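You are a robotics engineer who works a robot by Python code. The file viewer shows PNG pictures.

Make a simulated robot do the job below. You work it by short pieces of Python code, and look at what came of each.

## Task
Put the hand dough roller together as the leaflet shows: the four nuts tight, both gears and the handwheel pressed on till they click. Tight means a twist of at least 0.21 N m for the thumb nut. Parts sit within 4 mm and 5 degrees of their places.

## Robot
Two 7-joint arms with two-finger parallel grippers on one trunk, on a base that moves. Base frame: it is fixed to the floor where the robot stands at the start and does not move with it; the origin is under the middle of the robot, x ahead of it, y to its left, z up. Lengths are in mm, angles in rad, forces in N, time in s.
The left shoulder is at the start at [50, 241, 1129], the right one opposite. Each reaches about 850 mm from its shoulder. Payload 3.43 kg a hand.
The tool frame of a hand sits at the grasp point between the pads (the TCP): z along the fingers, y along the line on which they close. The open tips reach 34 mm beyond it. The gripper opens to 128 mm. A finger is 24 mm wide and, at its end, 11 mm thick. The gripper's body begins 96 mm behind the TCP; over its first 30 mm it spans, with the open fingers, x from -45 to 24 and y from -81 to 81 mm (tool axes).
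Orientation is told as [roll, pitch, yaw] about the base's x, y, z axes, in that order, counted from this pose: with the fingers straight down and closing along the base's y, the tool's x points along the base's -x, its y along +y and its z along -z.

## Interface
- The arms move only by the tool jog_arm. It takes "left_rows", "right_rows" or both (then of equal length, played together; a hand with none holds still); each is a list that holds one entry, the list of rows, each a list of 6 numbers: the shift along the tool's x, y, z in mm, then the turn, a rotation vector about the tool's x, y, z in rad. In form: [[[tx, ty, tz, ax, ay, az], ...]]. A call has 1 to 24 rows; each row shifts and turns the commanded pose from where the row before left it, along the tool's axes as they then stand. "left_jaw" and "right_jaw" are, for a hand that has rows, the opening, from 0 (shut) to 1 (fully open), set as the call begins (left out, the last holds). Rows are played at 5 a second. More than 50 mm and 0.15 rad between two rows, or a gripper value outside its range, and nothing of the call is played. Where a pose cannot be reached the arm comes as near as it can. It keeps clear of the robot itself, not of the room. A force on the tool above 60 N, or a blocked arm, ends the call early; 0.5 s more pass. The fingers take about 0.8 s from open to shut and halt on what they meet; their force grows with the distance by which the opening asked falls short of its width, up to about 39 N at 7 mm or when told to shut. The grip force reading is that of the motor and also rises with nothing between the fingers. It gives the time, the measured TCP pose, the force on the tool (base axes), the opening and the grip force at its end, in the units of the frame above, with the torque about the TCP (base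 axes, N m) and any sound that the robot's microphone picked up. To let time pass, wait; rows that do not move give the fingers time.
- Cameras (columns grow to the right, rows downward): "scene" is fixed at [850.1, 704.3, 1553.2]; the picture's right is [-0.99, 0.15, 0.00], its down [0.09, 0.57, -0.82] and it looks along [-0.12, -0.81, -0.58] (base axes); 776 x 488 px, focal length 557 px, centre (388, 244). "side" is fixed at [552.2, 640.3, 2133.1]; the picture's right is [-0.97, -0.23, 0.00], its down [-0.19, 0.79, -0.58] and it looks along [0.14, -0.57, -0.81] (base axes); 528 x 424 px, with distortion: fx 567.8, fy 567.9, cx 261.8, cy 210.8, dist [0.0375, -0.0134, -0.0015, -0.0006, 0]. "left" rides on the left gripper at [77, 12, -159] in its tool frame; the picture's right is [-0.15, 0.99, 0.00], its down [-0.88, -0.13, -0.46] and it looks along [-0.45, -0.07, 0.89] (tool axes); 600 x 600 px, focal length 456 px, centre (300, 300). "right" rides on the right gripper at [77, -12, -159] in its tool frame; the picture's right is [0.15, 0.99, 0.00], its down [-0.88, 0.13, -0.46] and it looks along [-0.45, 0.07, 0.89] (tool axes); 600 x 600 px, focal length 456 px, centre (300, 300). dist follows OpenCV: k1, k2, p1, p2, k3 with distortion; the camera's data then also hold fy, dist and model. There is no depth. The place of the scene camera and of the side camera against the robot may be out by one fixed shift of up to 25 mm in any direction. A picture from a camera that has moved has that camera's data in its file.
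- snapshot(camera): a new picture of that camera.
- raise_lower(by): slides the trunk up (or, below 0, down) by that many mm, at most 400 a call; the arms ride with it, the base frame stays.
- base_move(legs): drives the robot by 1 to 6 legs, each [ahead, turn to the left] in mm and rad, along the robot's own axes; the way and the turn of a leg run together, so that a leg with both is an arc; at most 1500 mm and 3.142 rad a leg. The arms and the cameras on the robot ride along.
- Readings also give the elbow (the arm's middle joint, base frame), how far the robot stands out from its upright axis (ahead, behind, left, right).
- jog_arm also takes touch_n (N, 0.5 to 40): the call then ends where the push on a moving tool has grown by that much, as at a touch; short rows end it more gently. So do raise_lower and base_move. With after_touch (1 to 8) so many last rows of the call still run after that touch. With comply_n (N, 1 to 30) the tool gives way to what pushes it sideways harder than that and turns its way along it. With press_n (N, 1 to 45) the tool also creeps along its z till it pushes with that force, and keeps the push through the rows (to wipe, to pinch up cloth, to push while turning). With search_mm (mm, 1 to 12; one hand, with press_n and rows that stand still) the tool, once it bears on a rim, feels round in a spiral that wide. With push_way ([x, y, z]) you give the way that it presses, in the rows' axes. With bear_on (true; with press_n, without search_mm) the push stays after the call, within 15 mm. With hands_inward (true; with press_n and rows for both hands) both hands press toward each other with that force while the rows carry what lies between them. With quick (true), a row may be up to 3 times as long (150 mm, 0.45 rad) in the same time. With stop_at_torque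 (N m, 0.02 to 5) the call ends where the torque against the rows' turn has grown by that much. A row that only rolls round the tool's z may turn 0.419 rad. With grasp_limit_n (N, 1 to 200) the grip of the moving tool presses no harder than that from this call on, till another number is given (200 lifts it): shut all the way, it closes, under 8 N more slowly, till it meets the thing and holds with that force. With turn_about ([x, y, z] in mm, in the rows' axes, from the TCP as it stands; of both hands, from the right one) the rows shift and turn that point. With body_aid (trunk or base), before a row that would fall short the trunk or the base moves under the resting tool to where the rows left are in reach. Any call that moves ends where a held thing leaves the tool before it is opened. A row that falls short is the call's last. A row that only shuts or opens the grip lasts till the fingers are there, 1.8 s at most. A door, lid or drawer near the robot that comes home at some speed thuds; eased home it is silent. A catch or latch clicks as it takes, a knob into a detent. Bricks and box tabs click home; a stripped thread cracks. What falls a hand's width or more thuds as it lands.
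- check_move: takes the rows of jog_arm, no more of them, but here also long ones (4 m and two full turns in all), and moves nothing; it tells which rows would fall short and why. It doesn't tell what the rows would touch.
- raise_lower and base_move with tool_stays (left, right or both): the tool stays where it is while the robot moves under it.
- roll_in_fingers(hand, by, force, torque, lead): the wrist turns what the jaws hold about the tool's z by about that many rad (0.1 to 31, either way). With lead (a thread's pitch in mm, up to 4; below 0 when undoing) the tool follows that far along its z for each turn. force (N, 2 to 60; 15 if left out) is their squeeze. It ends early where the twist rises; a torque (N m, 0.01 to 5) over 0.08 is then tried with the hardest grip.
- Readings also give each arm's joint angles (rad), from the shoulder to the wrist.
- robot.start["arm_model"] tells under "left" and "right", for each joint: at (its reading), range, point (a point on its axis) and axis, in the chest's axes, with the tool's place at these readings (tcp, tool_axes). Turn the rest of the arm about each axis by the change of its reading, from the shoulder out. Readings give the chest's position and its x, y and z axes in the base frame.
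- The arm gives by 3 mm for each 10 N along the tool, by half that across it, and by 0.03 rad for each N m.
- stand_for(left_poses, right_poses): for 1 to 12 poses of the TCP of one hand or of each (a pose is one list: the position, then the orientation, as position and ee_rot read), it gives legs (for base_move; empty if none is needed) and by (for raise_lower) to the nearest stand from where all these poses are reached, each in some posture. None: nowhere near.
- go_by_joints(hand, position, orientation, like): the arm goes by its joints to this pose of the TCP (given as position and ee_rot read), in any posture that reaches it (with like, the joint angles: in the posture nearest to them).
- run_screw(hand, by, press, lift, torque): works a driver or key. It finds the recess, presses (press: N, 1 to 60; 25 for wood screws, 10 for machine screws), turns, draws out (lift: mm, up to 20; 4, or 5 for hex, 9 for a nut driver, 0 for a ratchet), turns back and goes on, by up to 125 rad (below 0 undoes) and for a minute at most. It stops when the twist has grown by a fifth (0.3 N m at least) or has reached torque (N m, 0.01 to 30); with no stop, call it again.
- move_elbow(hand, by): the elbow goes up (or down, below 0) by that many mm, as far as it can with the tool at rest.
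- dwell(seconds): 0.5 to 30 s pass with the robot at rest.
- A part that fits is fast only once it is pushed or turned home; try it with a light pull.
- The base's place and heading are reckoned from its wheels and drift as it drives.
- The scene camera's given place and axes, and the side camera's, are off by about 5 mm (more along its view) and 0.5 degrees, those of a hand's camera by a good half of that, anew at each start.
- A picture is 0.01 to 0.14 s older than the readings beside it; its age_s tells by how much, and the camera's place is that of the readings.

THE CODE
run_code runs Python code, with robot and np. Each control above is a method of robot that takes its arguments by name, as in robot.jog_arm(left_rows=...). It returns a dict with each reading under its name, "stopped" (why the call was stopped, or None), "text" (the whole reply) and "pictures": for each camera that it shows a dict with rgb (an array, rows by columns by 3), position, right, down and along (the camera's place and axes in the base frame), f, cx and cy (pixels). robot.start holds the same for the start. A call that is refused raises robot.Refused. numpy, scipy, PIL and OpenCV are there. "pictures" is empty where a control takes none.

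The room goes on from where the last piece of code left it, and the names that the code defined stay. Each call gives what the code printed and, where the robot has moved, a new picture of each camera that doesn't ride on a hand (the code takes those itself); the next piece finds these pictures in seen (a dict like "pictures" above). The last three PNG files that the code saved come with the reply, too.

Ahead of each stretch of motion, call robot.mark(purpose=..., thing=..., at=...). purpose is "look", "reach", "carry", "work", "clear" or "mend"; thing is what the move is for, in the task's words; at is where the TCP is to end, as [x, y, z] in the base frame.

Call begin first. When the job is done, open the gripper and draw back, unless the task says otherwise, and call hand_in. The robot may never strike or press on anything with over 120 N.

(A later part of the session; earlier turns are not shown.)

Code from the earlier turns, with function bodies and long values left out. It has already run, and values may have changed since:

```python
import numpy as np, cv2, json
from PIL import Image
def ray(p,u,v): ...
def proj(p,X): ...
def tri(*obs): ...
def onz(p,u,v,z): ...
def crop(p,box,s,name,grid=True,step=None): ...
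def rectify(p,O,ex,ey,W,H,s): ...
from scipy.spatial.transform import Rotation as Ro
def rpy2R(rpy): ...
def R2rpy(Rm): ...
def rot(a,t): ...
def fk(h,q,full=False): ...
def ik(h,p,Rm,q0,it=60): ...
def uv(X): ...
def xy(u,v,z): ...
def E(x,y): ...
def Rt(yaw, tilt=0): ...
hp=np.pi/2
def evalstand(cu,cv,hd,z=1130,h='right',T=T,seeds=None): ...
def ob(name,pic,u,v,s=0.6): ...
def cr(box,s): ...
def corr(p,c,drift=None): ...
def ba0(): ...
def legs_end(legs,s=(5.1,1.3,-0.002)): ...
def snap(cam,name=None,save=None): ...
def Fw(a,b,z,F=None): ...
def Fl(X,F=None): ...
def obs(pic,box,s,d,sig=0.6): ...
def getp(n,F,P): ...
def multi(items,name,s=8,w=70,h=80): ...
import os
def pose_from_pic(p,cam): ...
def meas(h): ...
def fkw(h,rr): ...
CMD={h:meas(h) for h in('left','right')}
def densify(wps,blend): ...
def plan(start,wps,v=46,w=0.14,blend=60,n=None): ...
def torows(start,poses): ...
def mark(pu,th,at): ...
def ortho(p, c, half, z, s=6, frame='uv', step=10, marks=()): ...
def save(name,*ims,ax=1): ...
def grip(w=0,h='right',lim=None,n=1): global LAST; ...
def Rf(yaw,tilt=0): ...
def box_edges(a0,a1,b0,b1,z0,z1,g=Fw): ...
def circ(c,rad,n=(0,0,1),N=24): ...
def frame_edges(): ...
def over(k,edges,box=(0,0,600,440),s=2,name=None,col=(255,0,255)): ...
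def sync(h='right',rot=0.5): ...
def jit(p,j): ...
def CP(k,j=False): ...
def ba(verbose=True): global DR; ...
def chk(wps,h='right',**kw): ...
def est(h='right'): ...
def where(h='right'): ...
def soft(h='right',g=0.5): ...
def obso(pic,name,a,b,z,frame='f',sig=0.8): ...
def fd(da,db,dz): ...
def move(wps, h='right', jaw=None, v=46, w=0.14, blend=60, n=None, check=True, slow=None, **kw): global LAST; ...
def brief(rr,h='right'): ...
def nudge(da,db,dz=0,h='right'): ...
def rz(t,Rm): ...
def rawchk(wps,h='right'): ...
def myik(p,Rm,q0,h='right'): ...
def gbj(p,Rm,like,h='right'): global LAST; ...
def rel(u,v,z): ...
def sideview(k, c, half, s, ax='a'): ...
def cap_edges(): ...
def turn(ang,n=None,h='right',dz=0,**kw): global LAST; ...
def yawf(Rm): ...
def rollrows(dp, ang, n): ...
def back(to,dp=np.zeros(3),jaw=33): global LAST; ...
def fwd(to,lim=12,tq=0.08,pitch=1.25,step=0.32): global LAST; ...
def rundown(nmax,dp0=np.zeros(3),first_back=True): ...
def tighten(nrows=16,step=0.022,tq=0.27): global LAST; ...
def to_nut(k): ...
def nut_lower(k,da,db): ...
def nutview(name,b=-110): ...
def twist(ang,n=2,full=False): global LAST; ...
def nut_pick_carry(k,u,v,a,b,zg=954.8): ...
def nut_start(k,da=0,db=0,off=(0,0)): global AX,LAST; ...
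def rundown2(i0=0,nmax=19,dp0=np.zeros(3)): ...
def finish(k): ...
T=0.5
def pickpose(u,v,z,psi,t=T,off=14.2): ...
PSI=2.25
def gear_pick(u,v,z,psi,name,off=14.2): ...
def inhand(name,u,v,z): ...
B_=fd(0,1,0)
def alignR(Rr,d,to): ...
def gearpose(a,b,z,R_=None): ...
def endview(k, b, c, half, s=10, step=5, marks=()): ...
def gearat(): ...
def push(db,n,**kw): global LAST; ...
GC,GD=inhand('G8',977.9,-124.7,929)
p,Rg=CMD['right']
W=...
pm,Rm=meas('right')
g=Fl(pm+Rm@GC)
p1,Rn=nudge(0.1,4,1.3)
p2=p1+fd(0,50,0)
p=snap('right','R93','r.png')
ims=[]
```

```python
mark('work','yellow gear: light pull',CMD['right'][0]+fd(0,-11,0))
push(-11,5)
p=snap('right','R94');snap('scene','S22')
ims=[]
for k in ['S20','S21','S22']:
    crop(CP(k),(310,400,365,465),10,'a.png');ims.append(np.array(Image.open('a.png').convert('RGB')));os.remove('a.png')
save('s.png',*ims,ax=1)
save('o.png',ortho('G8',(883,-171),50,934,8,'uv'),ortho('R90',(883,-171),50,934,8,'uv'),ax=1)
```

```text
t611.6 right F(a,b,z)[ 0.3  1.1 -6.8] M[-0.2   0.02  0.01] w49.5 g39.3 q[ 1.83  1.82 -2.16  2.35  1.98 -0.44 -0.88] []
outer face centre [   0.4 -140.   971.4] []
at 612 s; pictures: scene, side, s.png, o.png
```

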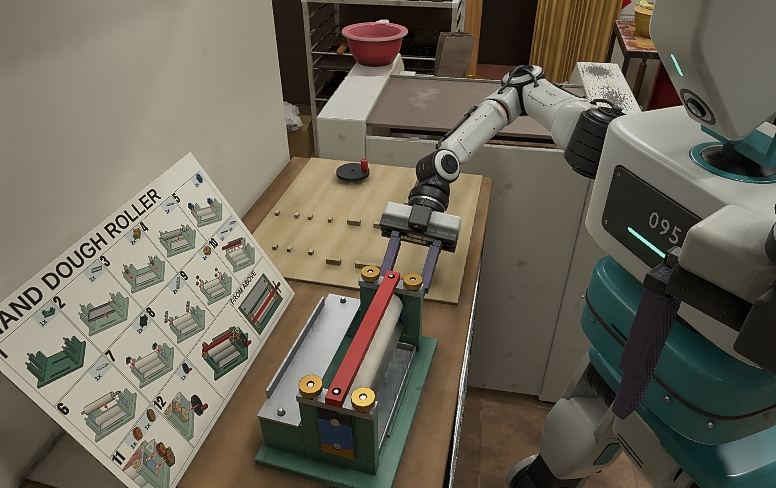

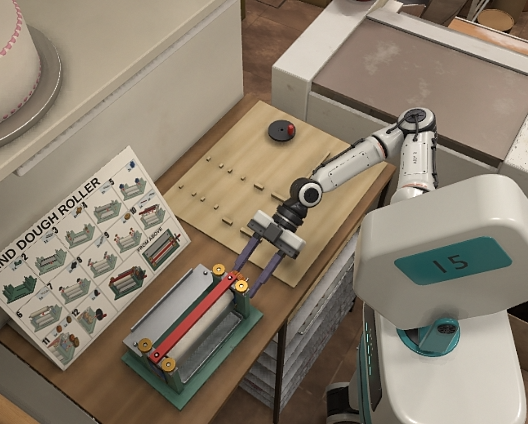

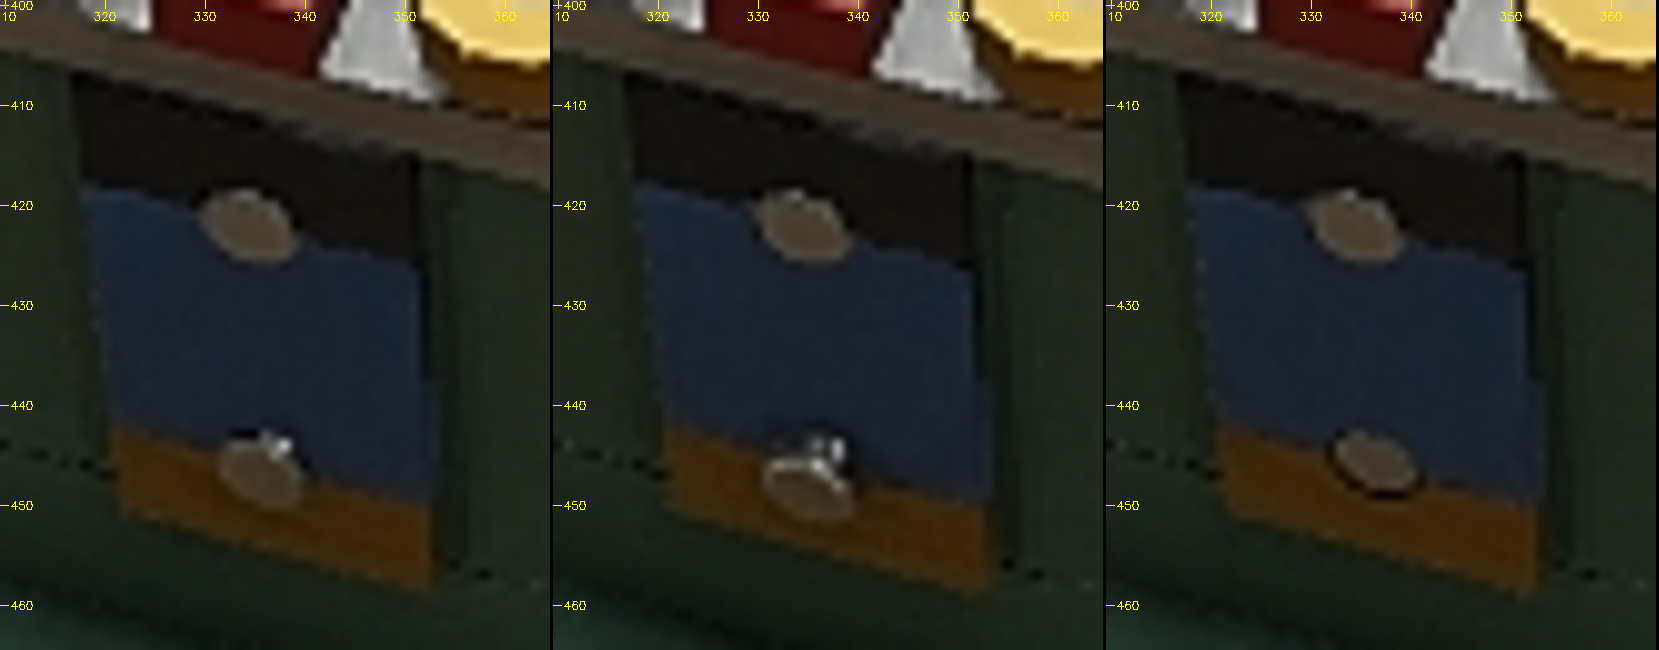

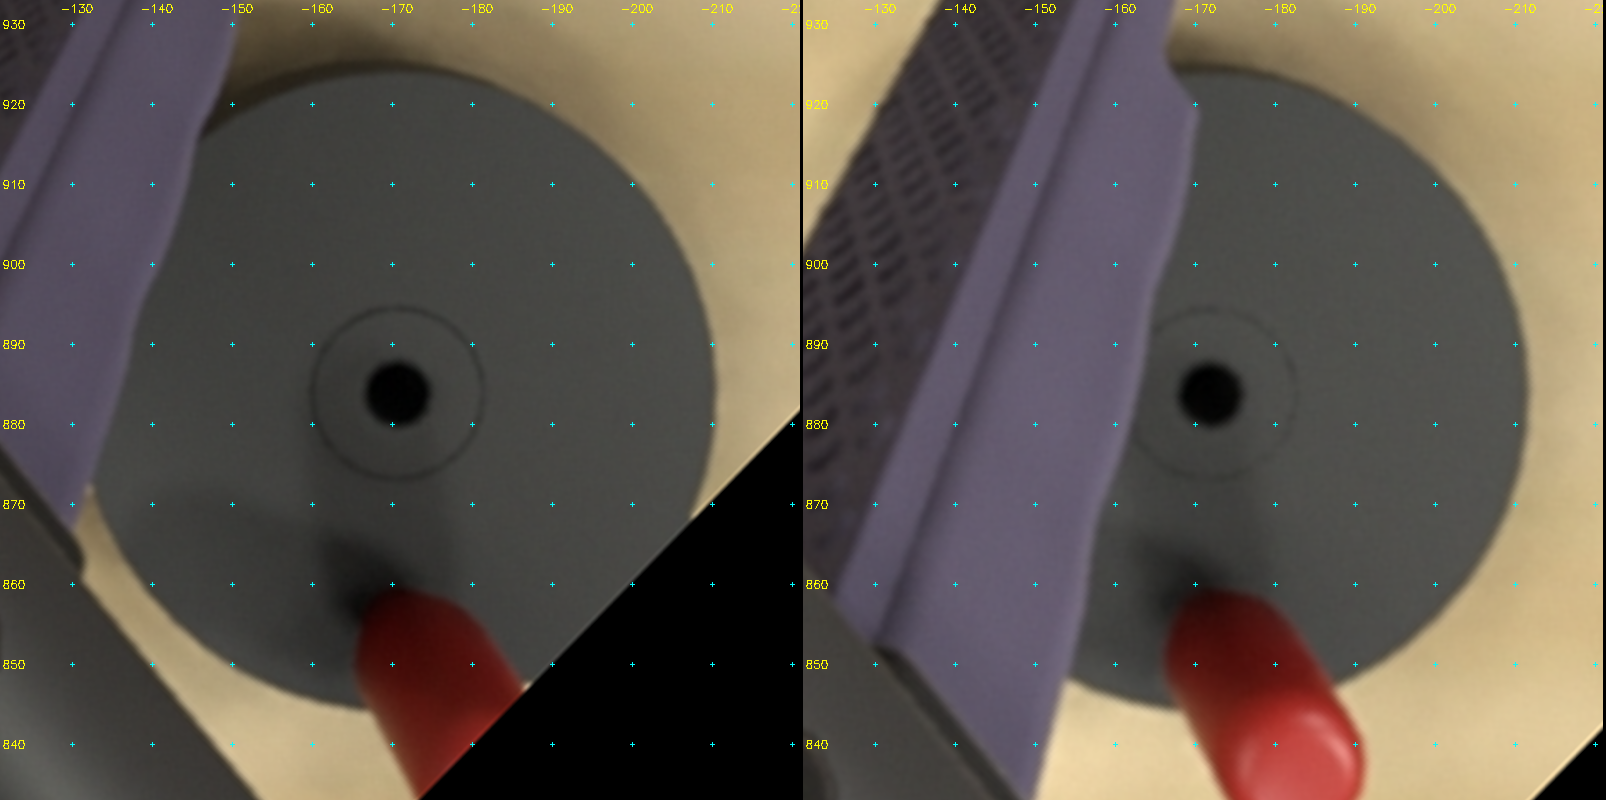

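```python
p,Rc=CMD['right']
pg,Rg=pickpose(883.8,-171.2,954.5,PSI)
mark('clear','yellow gear',p+fd(0,-55,10))
grip(68,lim=200)
snap('right','R95')
mark('reach','handwheel',pg)
move([(p+fd(0,-62,14),Rc),(xy(780,40,1045),Rt(1.85,0.25)),(pg+[0,0,80],Rg),(pg+[0,0,34],Rg)],jaw=98,blend=[30,90,25],slow=(8,5))
p=snap('right','R96','r.png')
save('o.png',ortho('R96',(884,-171),55,934,8,'uv'))
```

```text
t613.2 right F(a,b,z)[-0.4  0.1 -0.1] M[-0.01  0.02  0.01] w68.5 g0.0 q[ 1.83  1.81 -2.16  2.35  1.98 -0.44 -0.88] []
t617.3 right F(a,b,z)[-0.8  1.  -0.1] M[-0.    0.01  0.  ] w98.6 g0.1 q[ 1.65  1.77 -1.6   1.57  1.08 -1.48 -1.85] []
   at uv[ 873.5 -159.8  990.5] frame[ 236.6 -609.6  990.5] -cmd(uv): [-1.4  0.3  2. ][3 4 4] [-0.1 -0.   2.8][1 6 5] [-0.3  0.1  4.5][3 4 4]
at 617 s; pictures: scene, side, r.png, o.png
```

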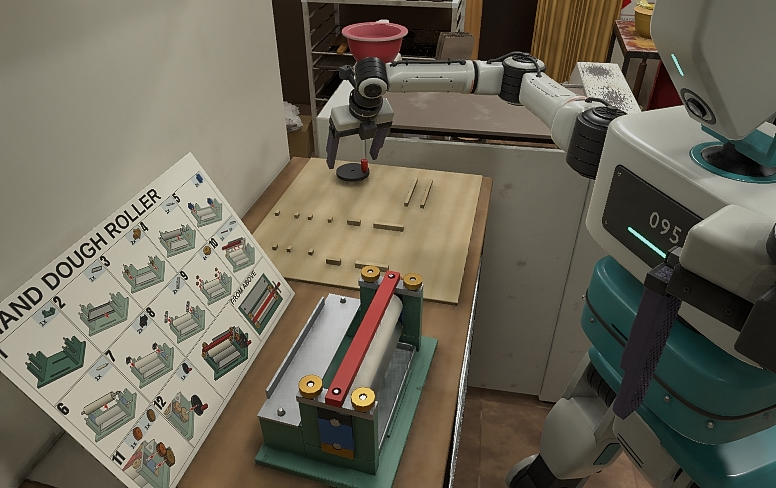

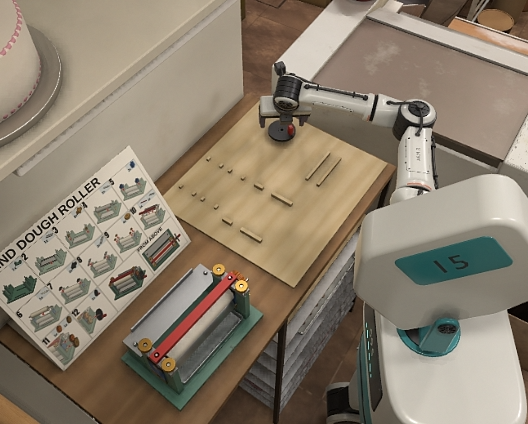

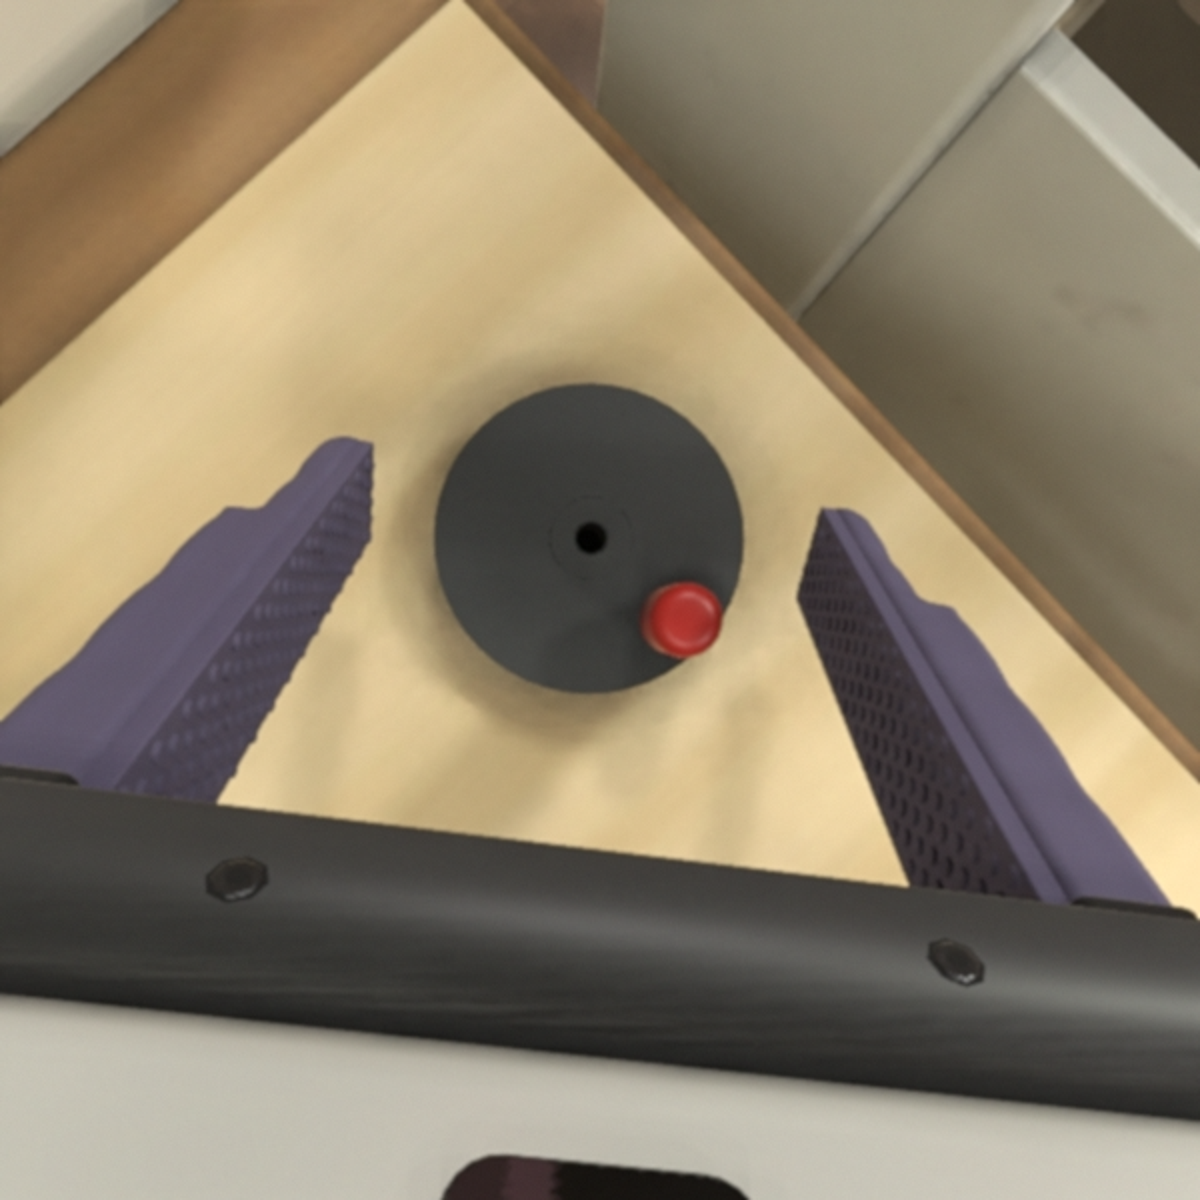

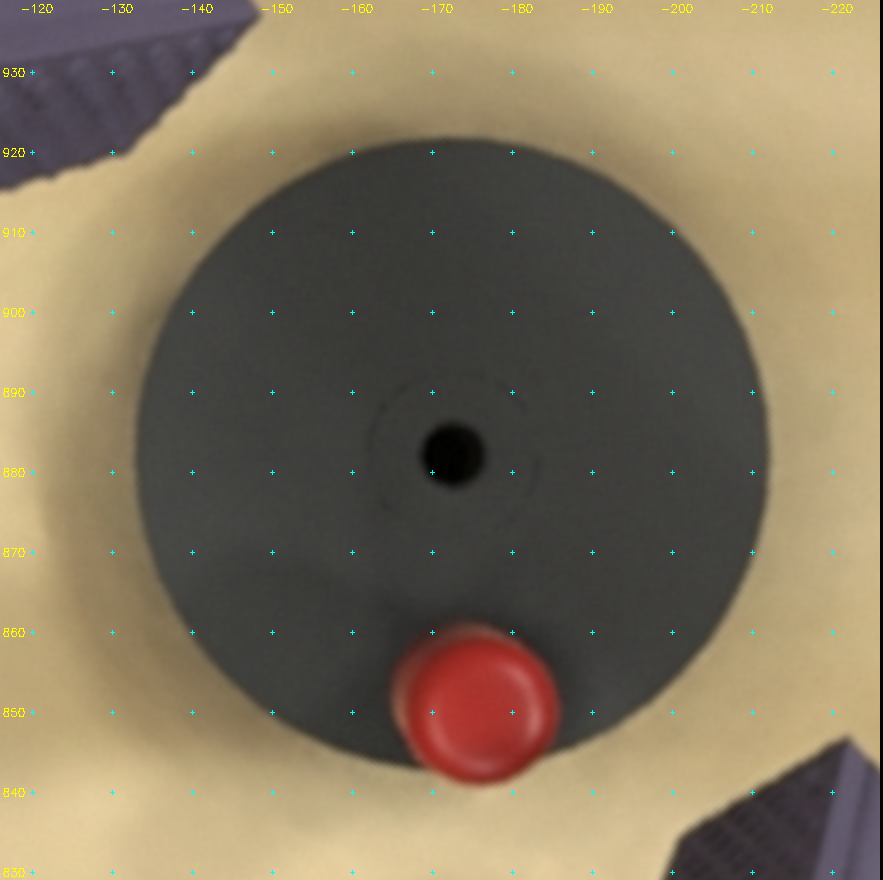

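```python
gear_pick(882.2,-172.5,955.0,PSI,'G9')
pm,Rm=meas('right');print(uv(pm))
save('o.png',ortho('G9',(884,-171),55,934,8,'uv'))
```

```text
t619.4 right F(a,b,z)[-0.7  0.2  0.4] M[ 0.   -0.01  0.04] w98.6 g0.0 q[ 1.64  1.77 -1.7   1.56  1.08 -1.37 -1.81] []
   at uv[ 876.1 -162.5  952.9] frame[ 239.3 -612.2  952.9] -cmd(uv): [ 1.4 -0.8  1. ][2 3 7] [ 1.3 -0.7  2.2][2 4 6] [1.4 0.7 1.3][3 3 5]
t620.6 right F(a,b,z)[0.9 0.2 0. ] M[-0.02  0.02  0.  ] w78.1 g38.8 q[ 1.64  1.77 -1.7   1.56  1.08 -1.37 -1.81] []
[ 876.10155577 -162.68231082  952.90435179]
at 621 s; pictures: scene, side, r.png, o.png
```

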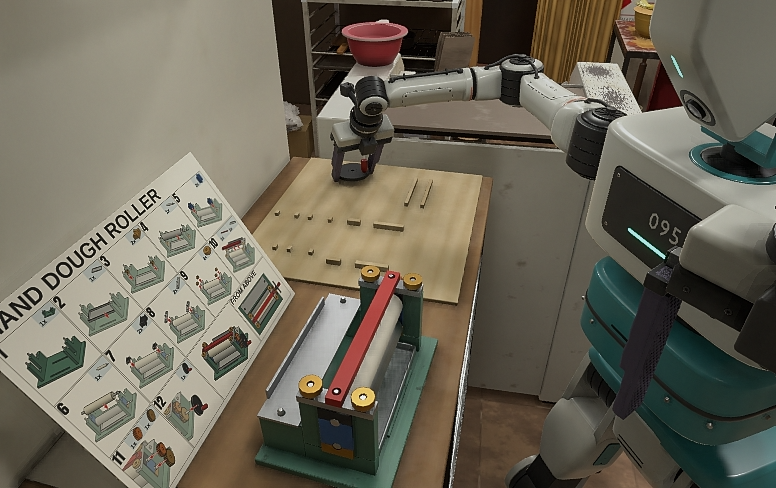

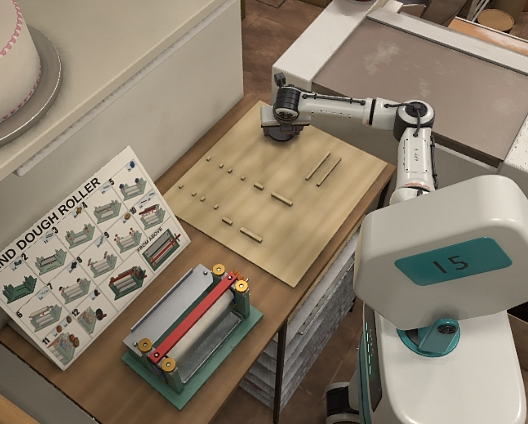

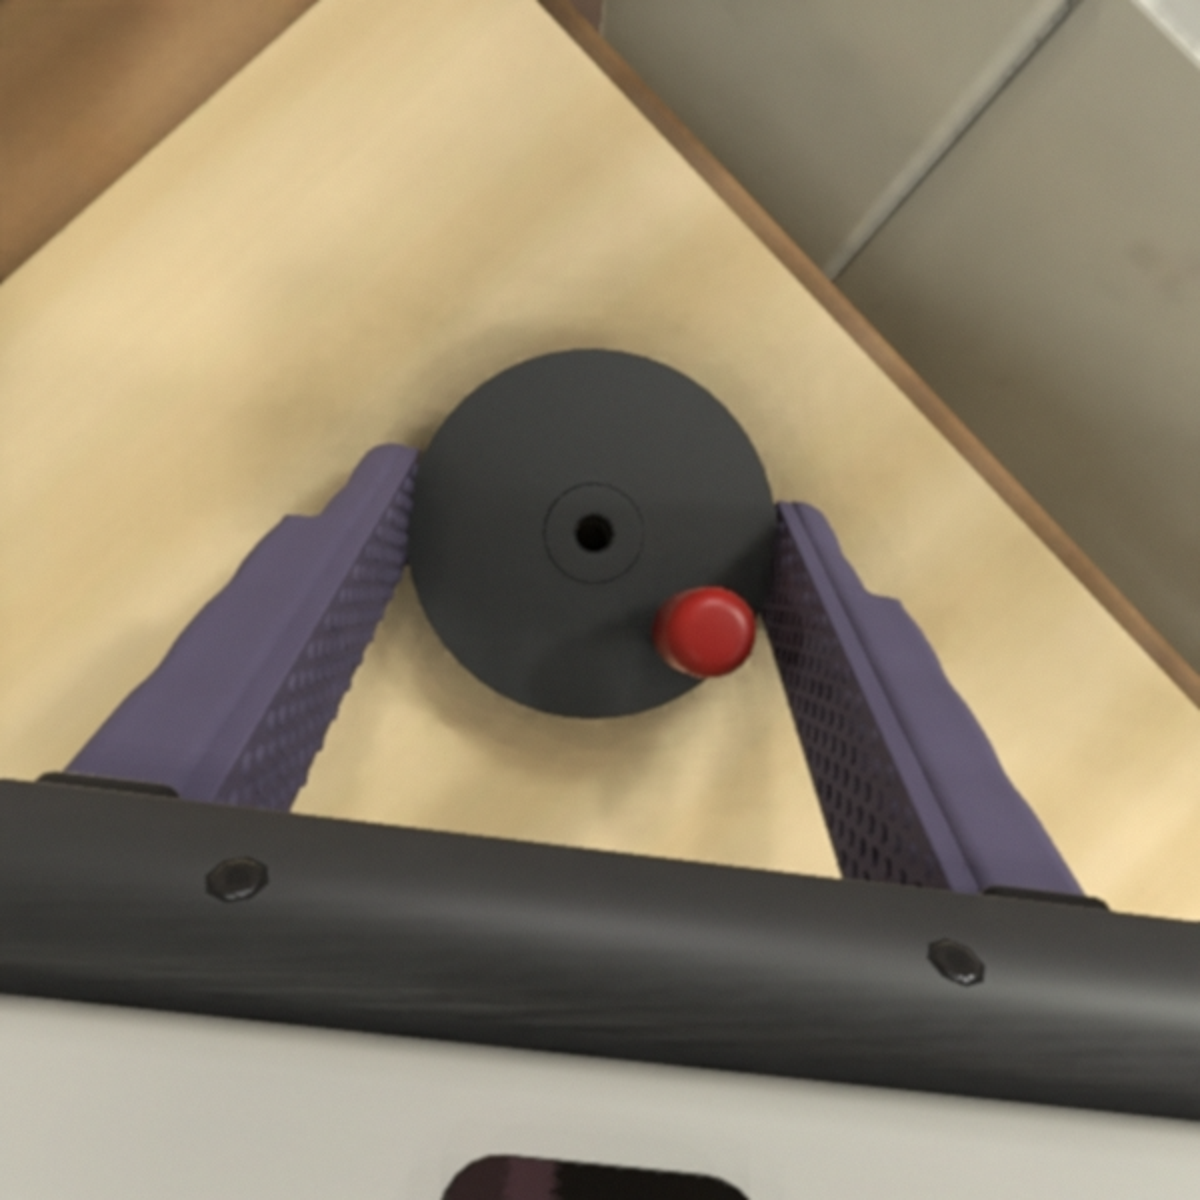

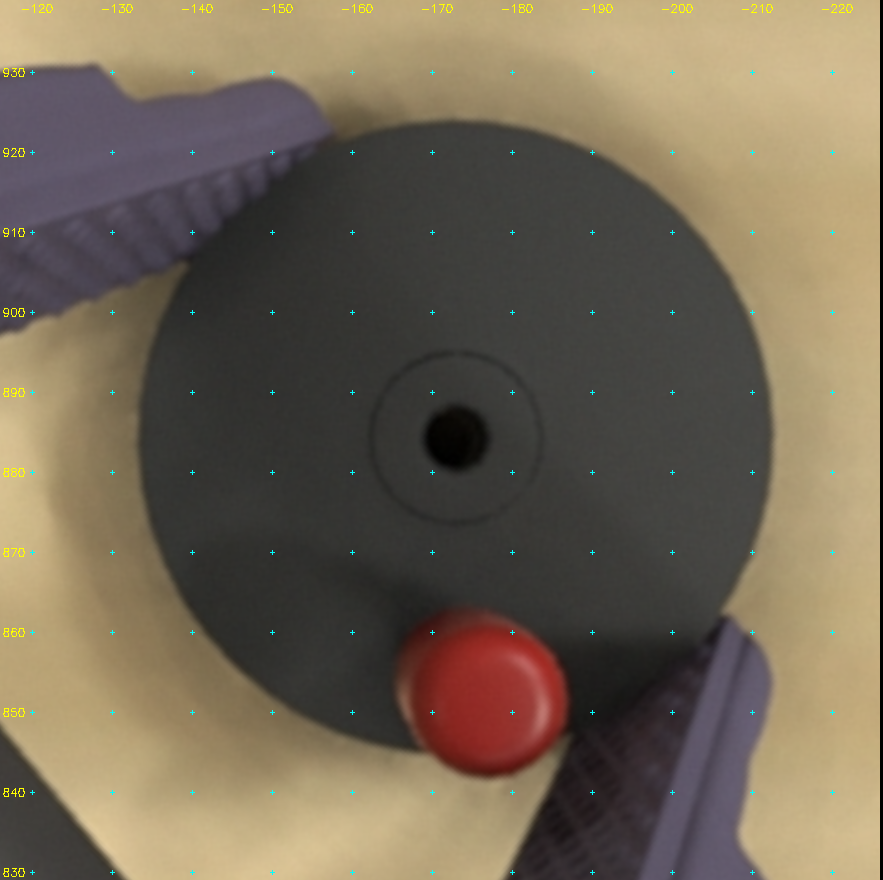

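```python
GC,GD=inhand('G9',884.3,-173.0,934);print(GC.round(1),GD.round(3),np.arctan2(-GD[0],GD[2]))
RP=alignR(Rf(hp,hp-T),GD,B_)
p,Rg=CMD['right']
mark('carry','handwheel',gearpose(0,-186,970)[0])
W=[(p+[0,0,75],Rg),(xy(790,10,1055),Rt(1.85,0.22)),(gearpose(5,-280,992)[0],Rf(hp,0.92)),gearpose(0,-235,970.5),gearpose(0,-197,970)]
move(W,blend=[35,90,40,20],v=40,w=0.13,slow=(12,6))
p=snap('right','R97','r.png')
pm,Rm=meas('right');g=Fl(pm+Rm@GC);print('outer face centre',g.round(1),'axis',Fl(Rm@GD+Fw(0,0,0)).round(3))
save('o.png',endview('R97',g[1],(0,995),(24,45),marks=[(g[0],g[2],4.1)]),endview('R97',-166.7,(0,995),(24,45),marks=[(0,970.8,3.5)]),endview('R97',-138.4,(0,995),(24,45),marks=[(0,1016.3,21.5)]),ax=1)
```

```text
[ 2.6  0.1 22.9] [-0.476 -0.003  0.88 ] 0.4958636131149653
t625.1 right F(a,b,z)[ 0.2 -0.  -0.5] M[-0.04  0.01  0.  ] w78.1 g38.5 q[ 1.99  2.05 -2.22  2.29  2.13 -0.72 -1.06] []
   at uv[655.  246.  985.7] frame[  -1.2 -214.8  985.7] -cmd(uv): [-1.3  1.2  2.5][ 0  3 -1] [-1.2  1.1  1.5][-3  4  1] [-0.7 -0.   0.2][-1  3 -2]
outer face centre [  -1.4 -195.9  972.5] axis [ 0.001  1.    -0.002]
at 625 s; pictures: scene, side, r.png, o.png
```

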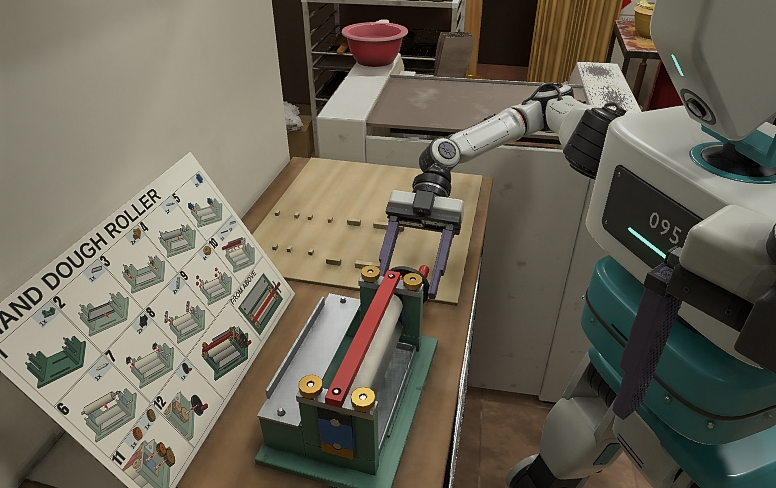

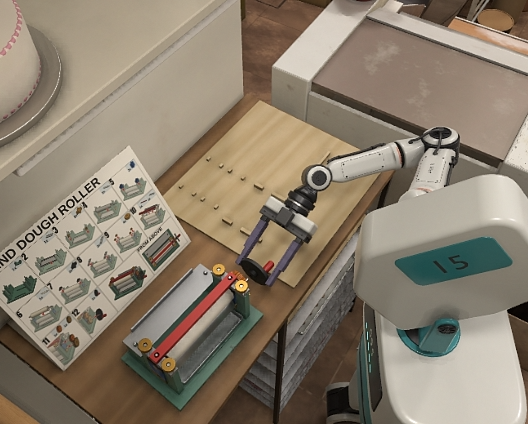

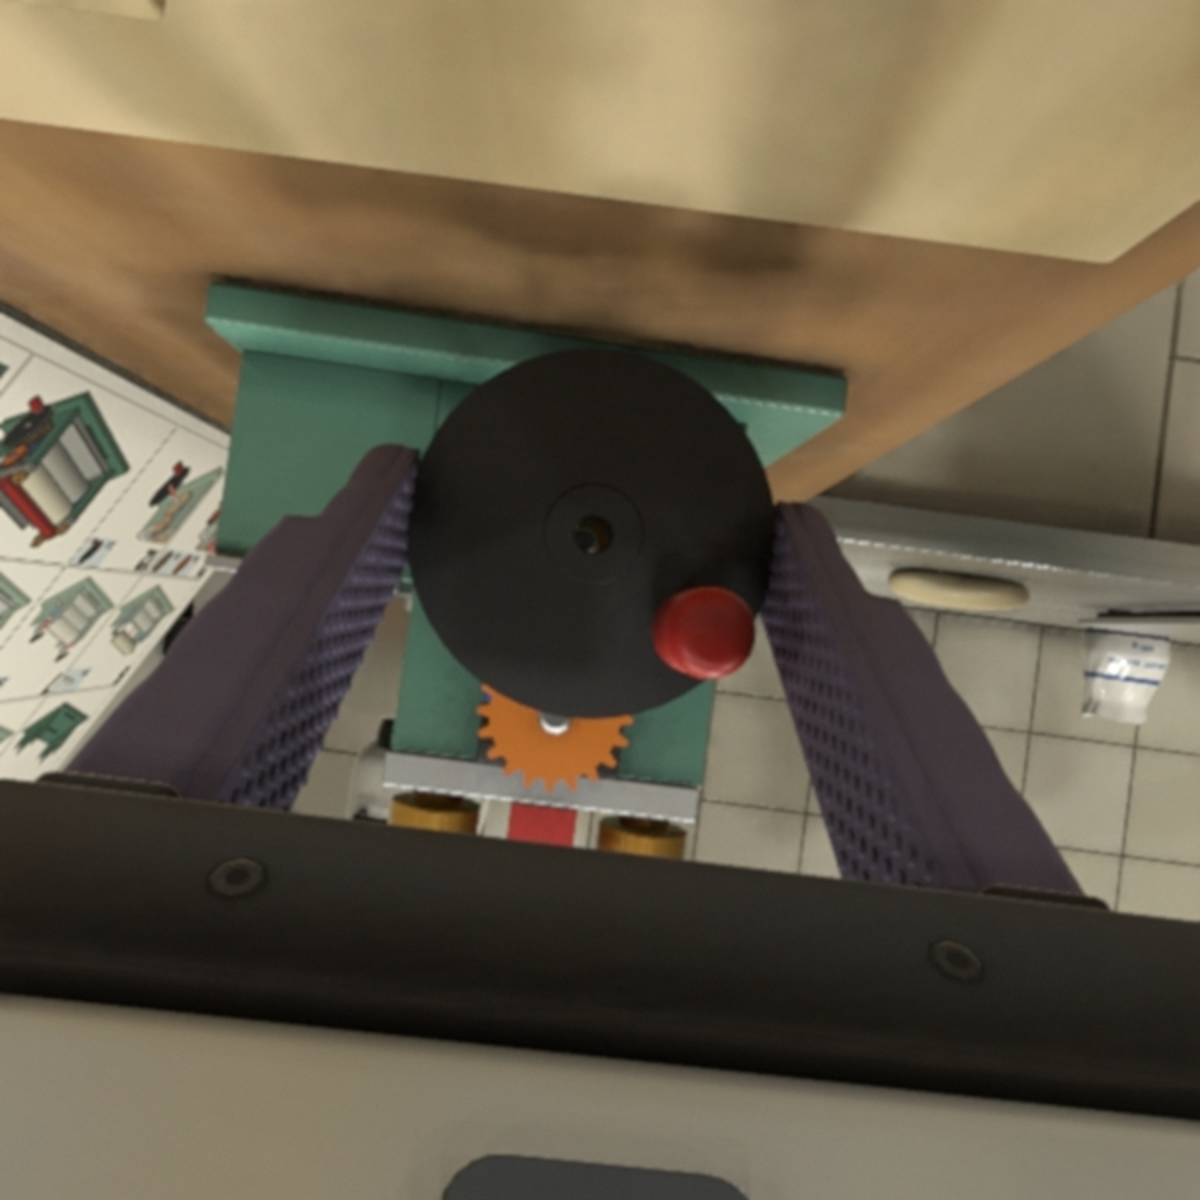

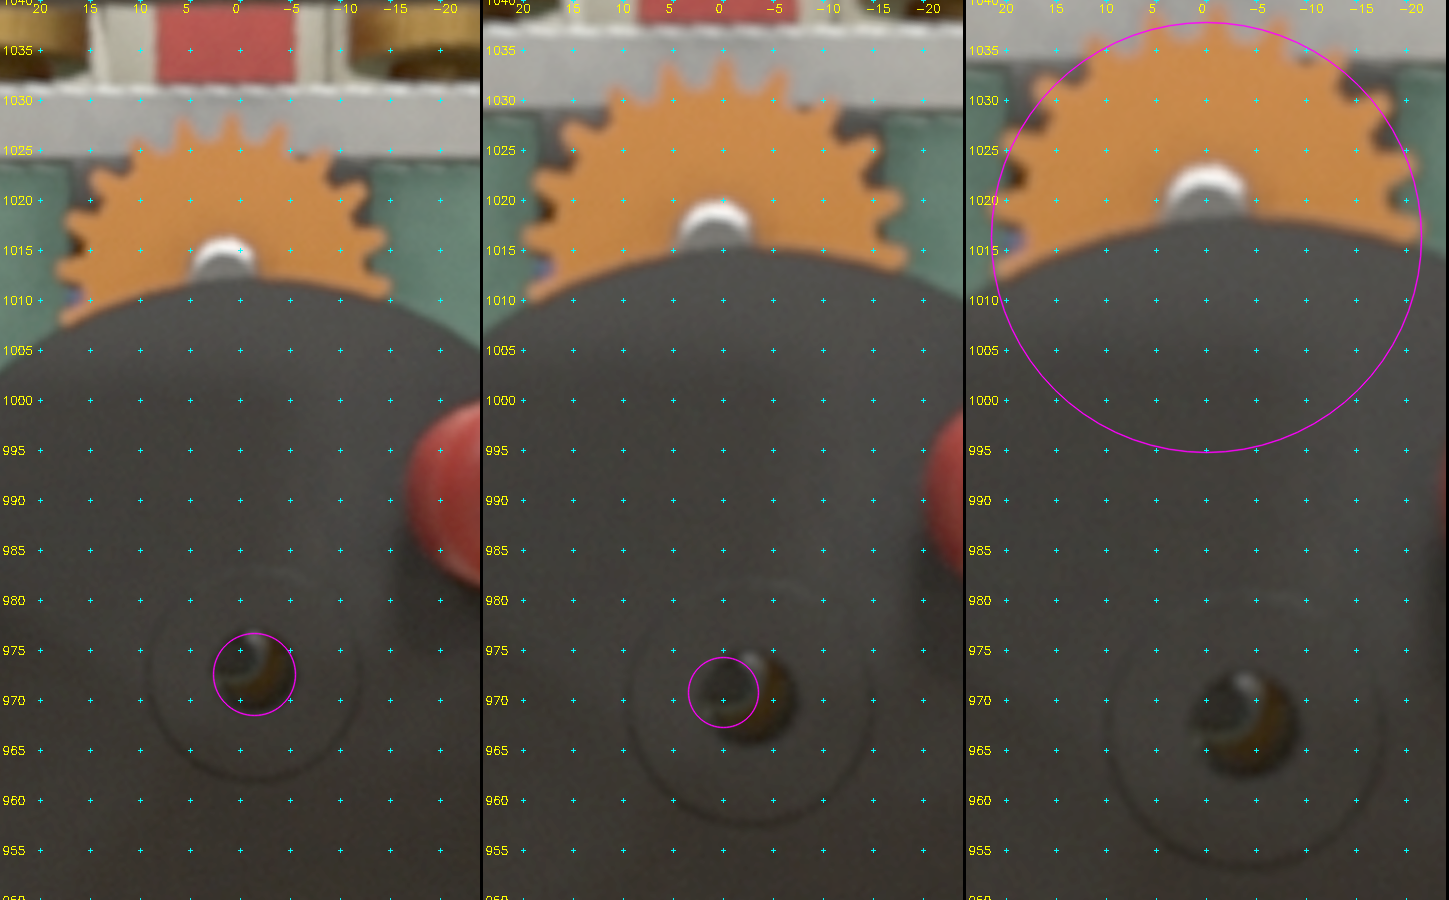

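```python
mark('work','handwheel: press on',CMD['right'][0]+fd(1.3,39,0))
p1,Rn=nudge(1.2,4,-0.1);p2=p1+fd(0,32,0)
move([(p1,Rn),(p2,Rn)],v=4,blend=1,check=False,touch_n=7)
gearat()
p=snap('right','R98','r.png');snap('side','N7');crop(CP('N7'),(190,230,300,330),8,'n.png')
```

```text
t627.1 right F(a,b,z)[ 0.3 -1.2  0.3] M[-0.05 -0.07 -0.03] w78.1 g38.5 q[ 1.99  1.98 -2.24  2.3   2.11 -0.65 -1.02] ["stopped in row 7 (right hand): the force on the tool changed by as much as was asked; the commanded pose now lies on the row's line, as far along as the tool go"]
   at uv[658.6 261.7 985.4] frame[   1.7 -198.9  985.4] -cmd(uv): [ 0.3 -0.   2.3][-3  1  1] [-1.  -2.   2.2][-3  3  2] [-0.5 -0.7  1.1][-2  2  2]
outer face centre [   0.8 -181.   971.7] []
at 627 s; pictures: scene, side, r.png, n.png
```

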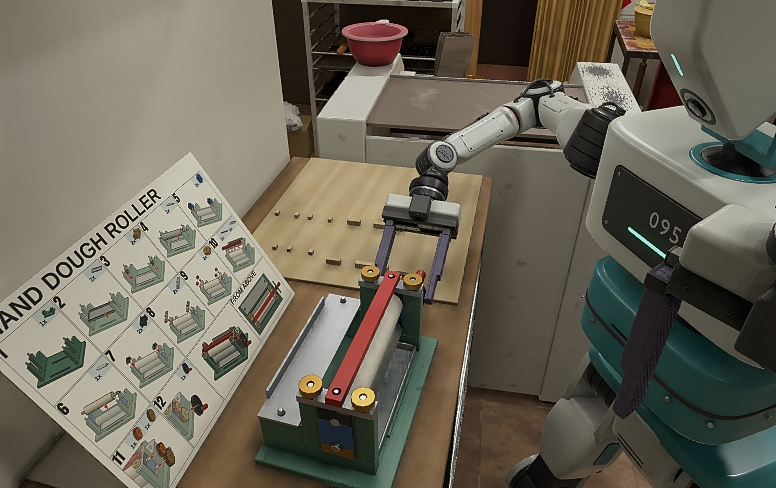

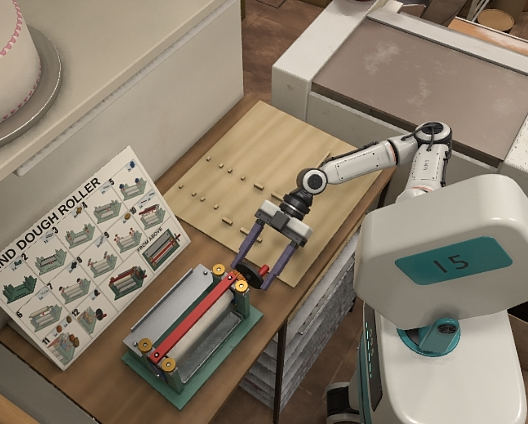

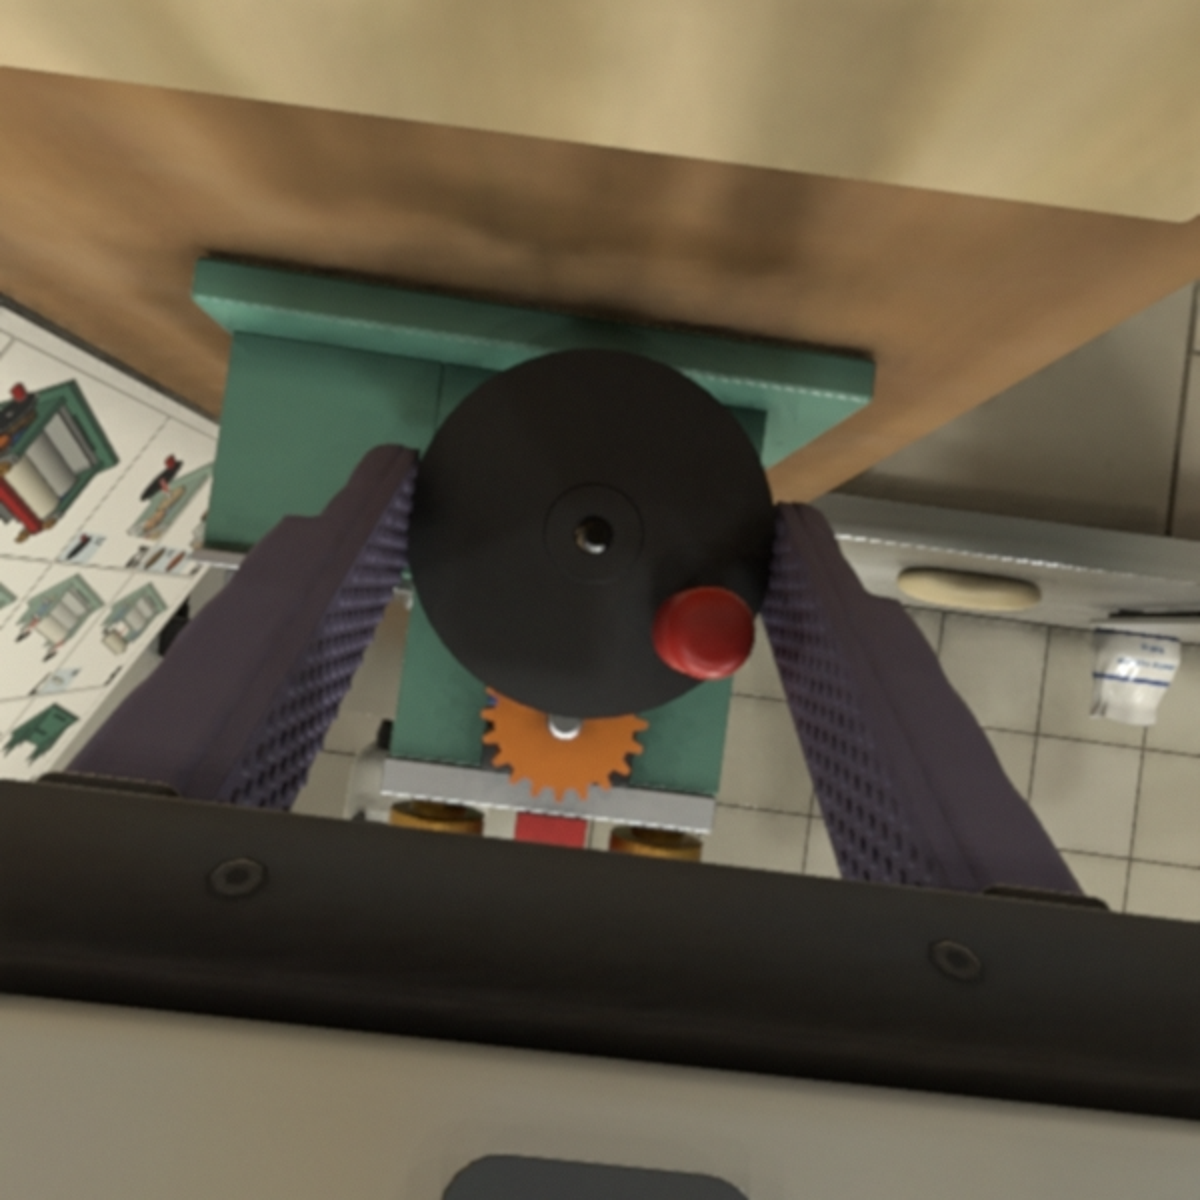

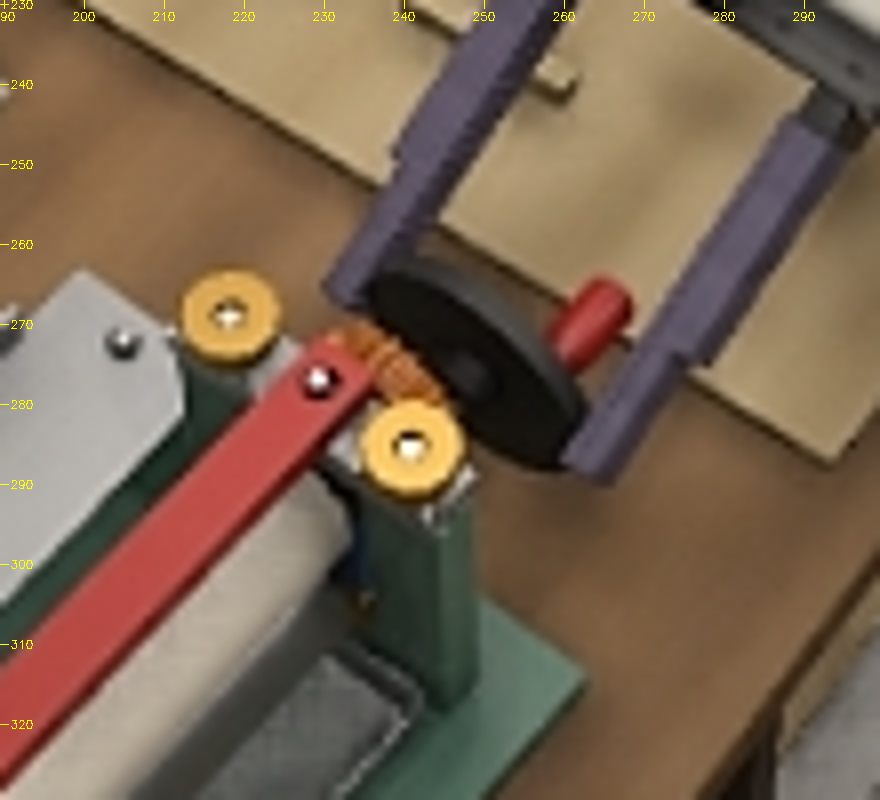

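```python
pm,Rm=meas('right');g=Fl(pm+Rm@GC);print('outer face centre',g.round(1),'cam',Fl(CP('R98')['position']).round(1))
def ev(b,c,half,marks,s=30):
    im=endview('R98',b,c,half,s=s,step=2,marks=marks);return np.clip(im.astype(float)*1.8,0,255).astype(np.uint8)
save('o.png',ev(g[1],(0,971),(9,9),[(g[0],g[2],4.1)]),ev(g[1]+19.5,(0,971),(9,9),[(g[0],g[2],4.1)]),endview('R98',-138.4,(0,1025),(27,27),marks=[(0,1016.3,21.5)]),ax=1)
```

```text
outer face centre [   1.5 -180.1  972.1] cam [  10.4 -375.2  991.3]
at 627 s; pictures: o.png
```

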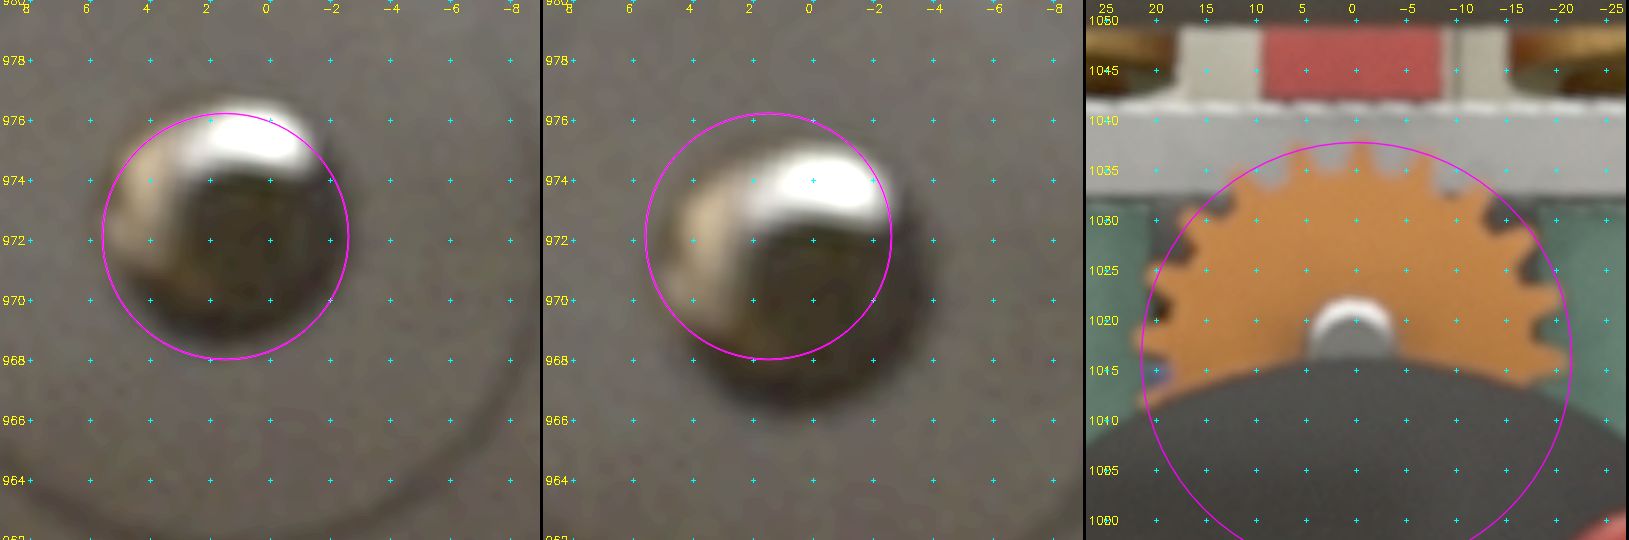

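```python
p0,Rn=CMD['right'];p1=p0+fd(-1.5,0,-1.4)
poses=[(p0+fd(-0.9,0,-0.85),Rn),(p1,Rn),(p1+fd(0,0.7,0),Rn)]+[(p1+fd(0,0.7+x,0),Rn) for x in (1.3,3.3,6,9,12,15,17.5,19.5)]
LAST=robot.jog_arm(right_rows=[torows(CMD['right'],poses)],touch_n=8);brief(LAST)
if LAST['stopped']:
    b=np.mean([Fl(e[0])[1] for e in est('right')]);CMD['right']=(p1+fd(0,b-Fl(p1)[1],0),Rn)
else: CMD['right']=poses[-1]
gearat()
p=snap('right','R99','r.png');snap('side','N8');crop(CP('N8'),(190,230,300,330),8,'n.png')
```

```text
t629.7 right F(a,b,z)[ 2.  -0.5  0.3] M[-0.02 -0.03 -0.08] w78.1 g38.9 q[ 1.9   1.88 -2.2   2.32  2.11 -0.53 -0.97] []
outer face centre [  -1.3 -160.1  970.4] []
at 630 s; pictures: scene, side, r.png, n.png
```

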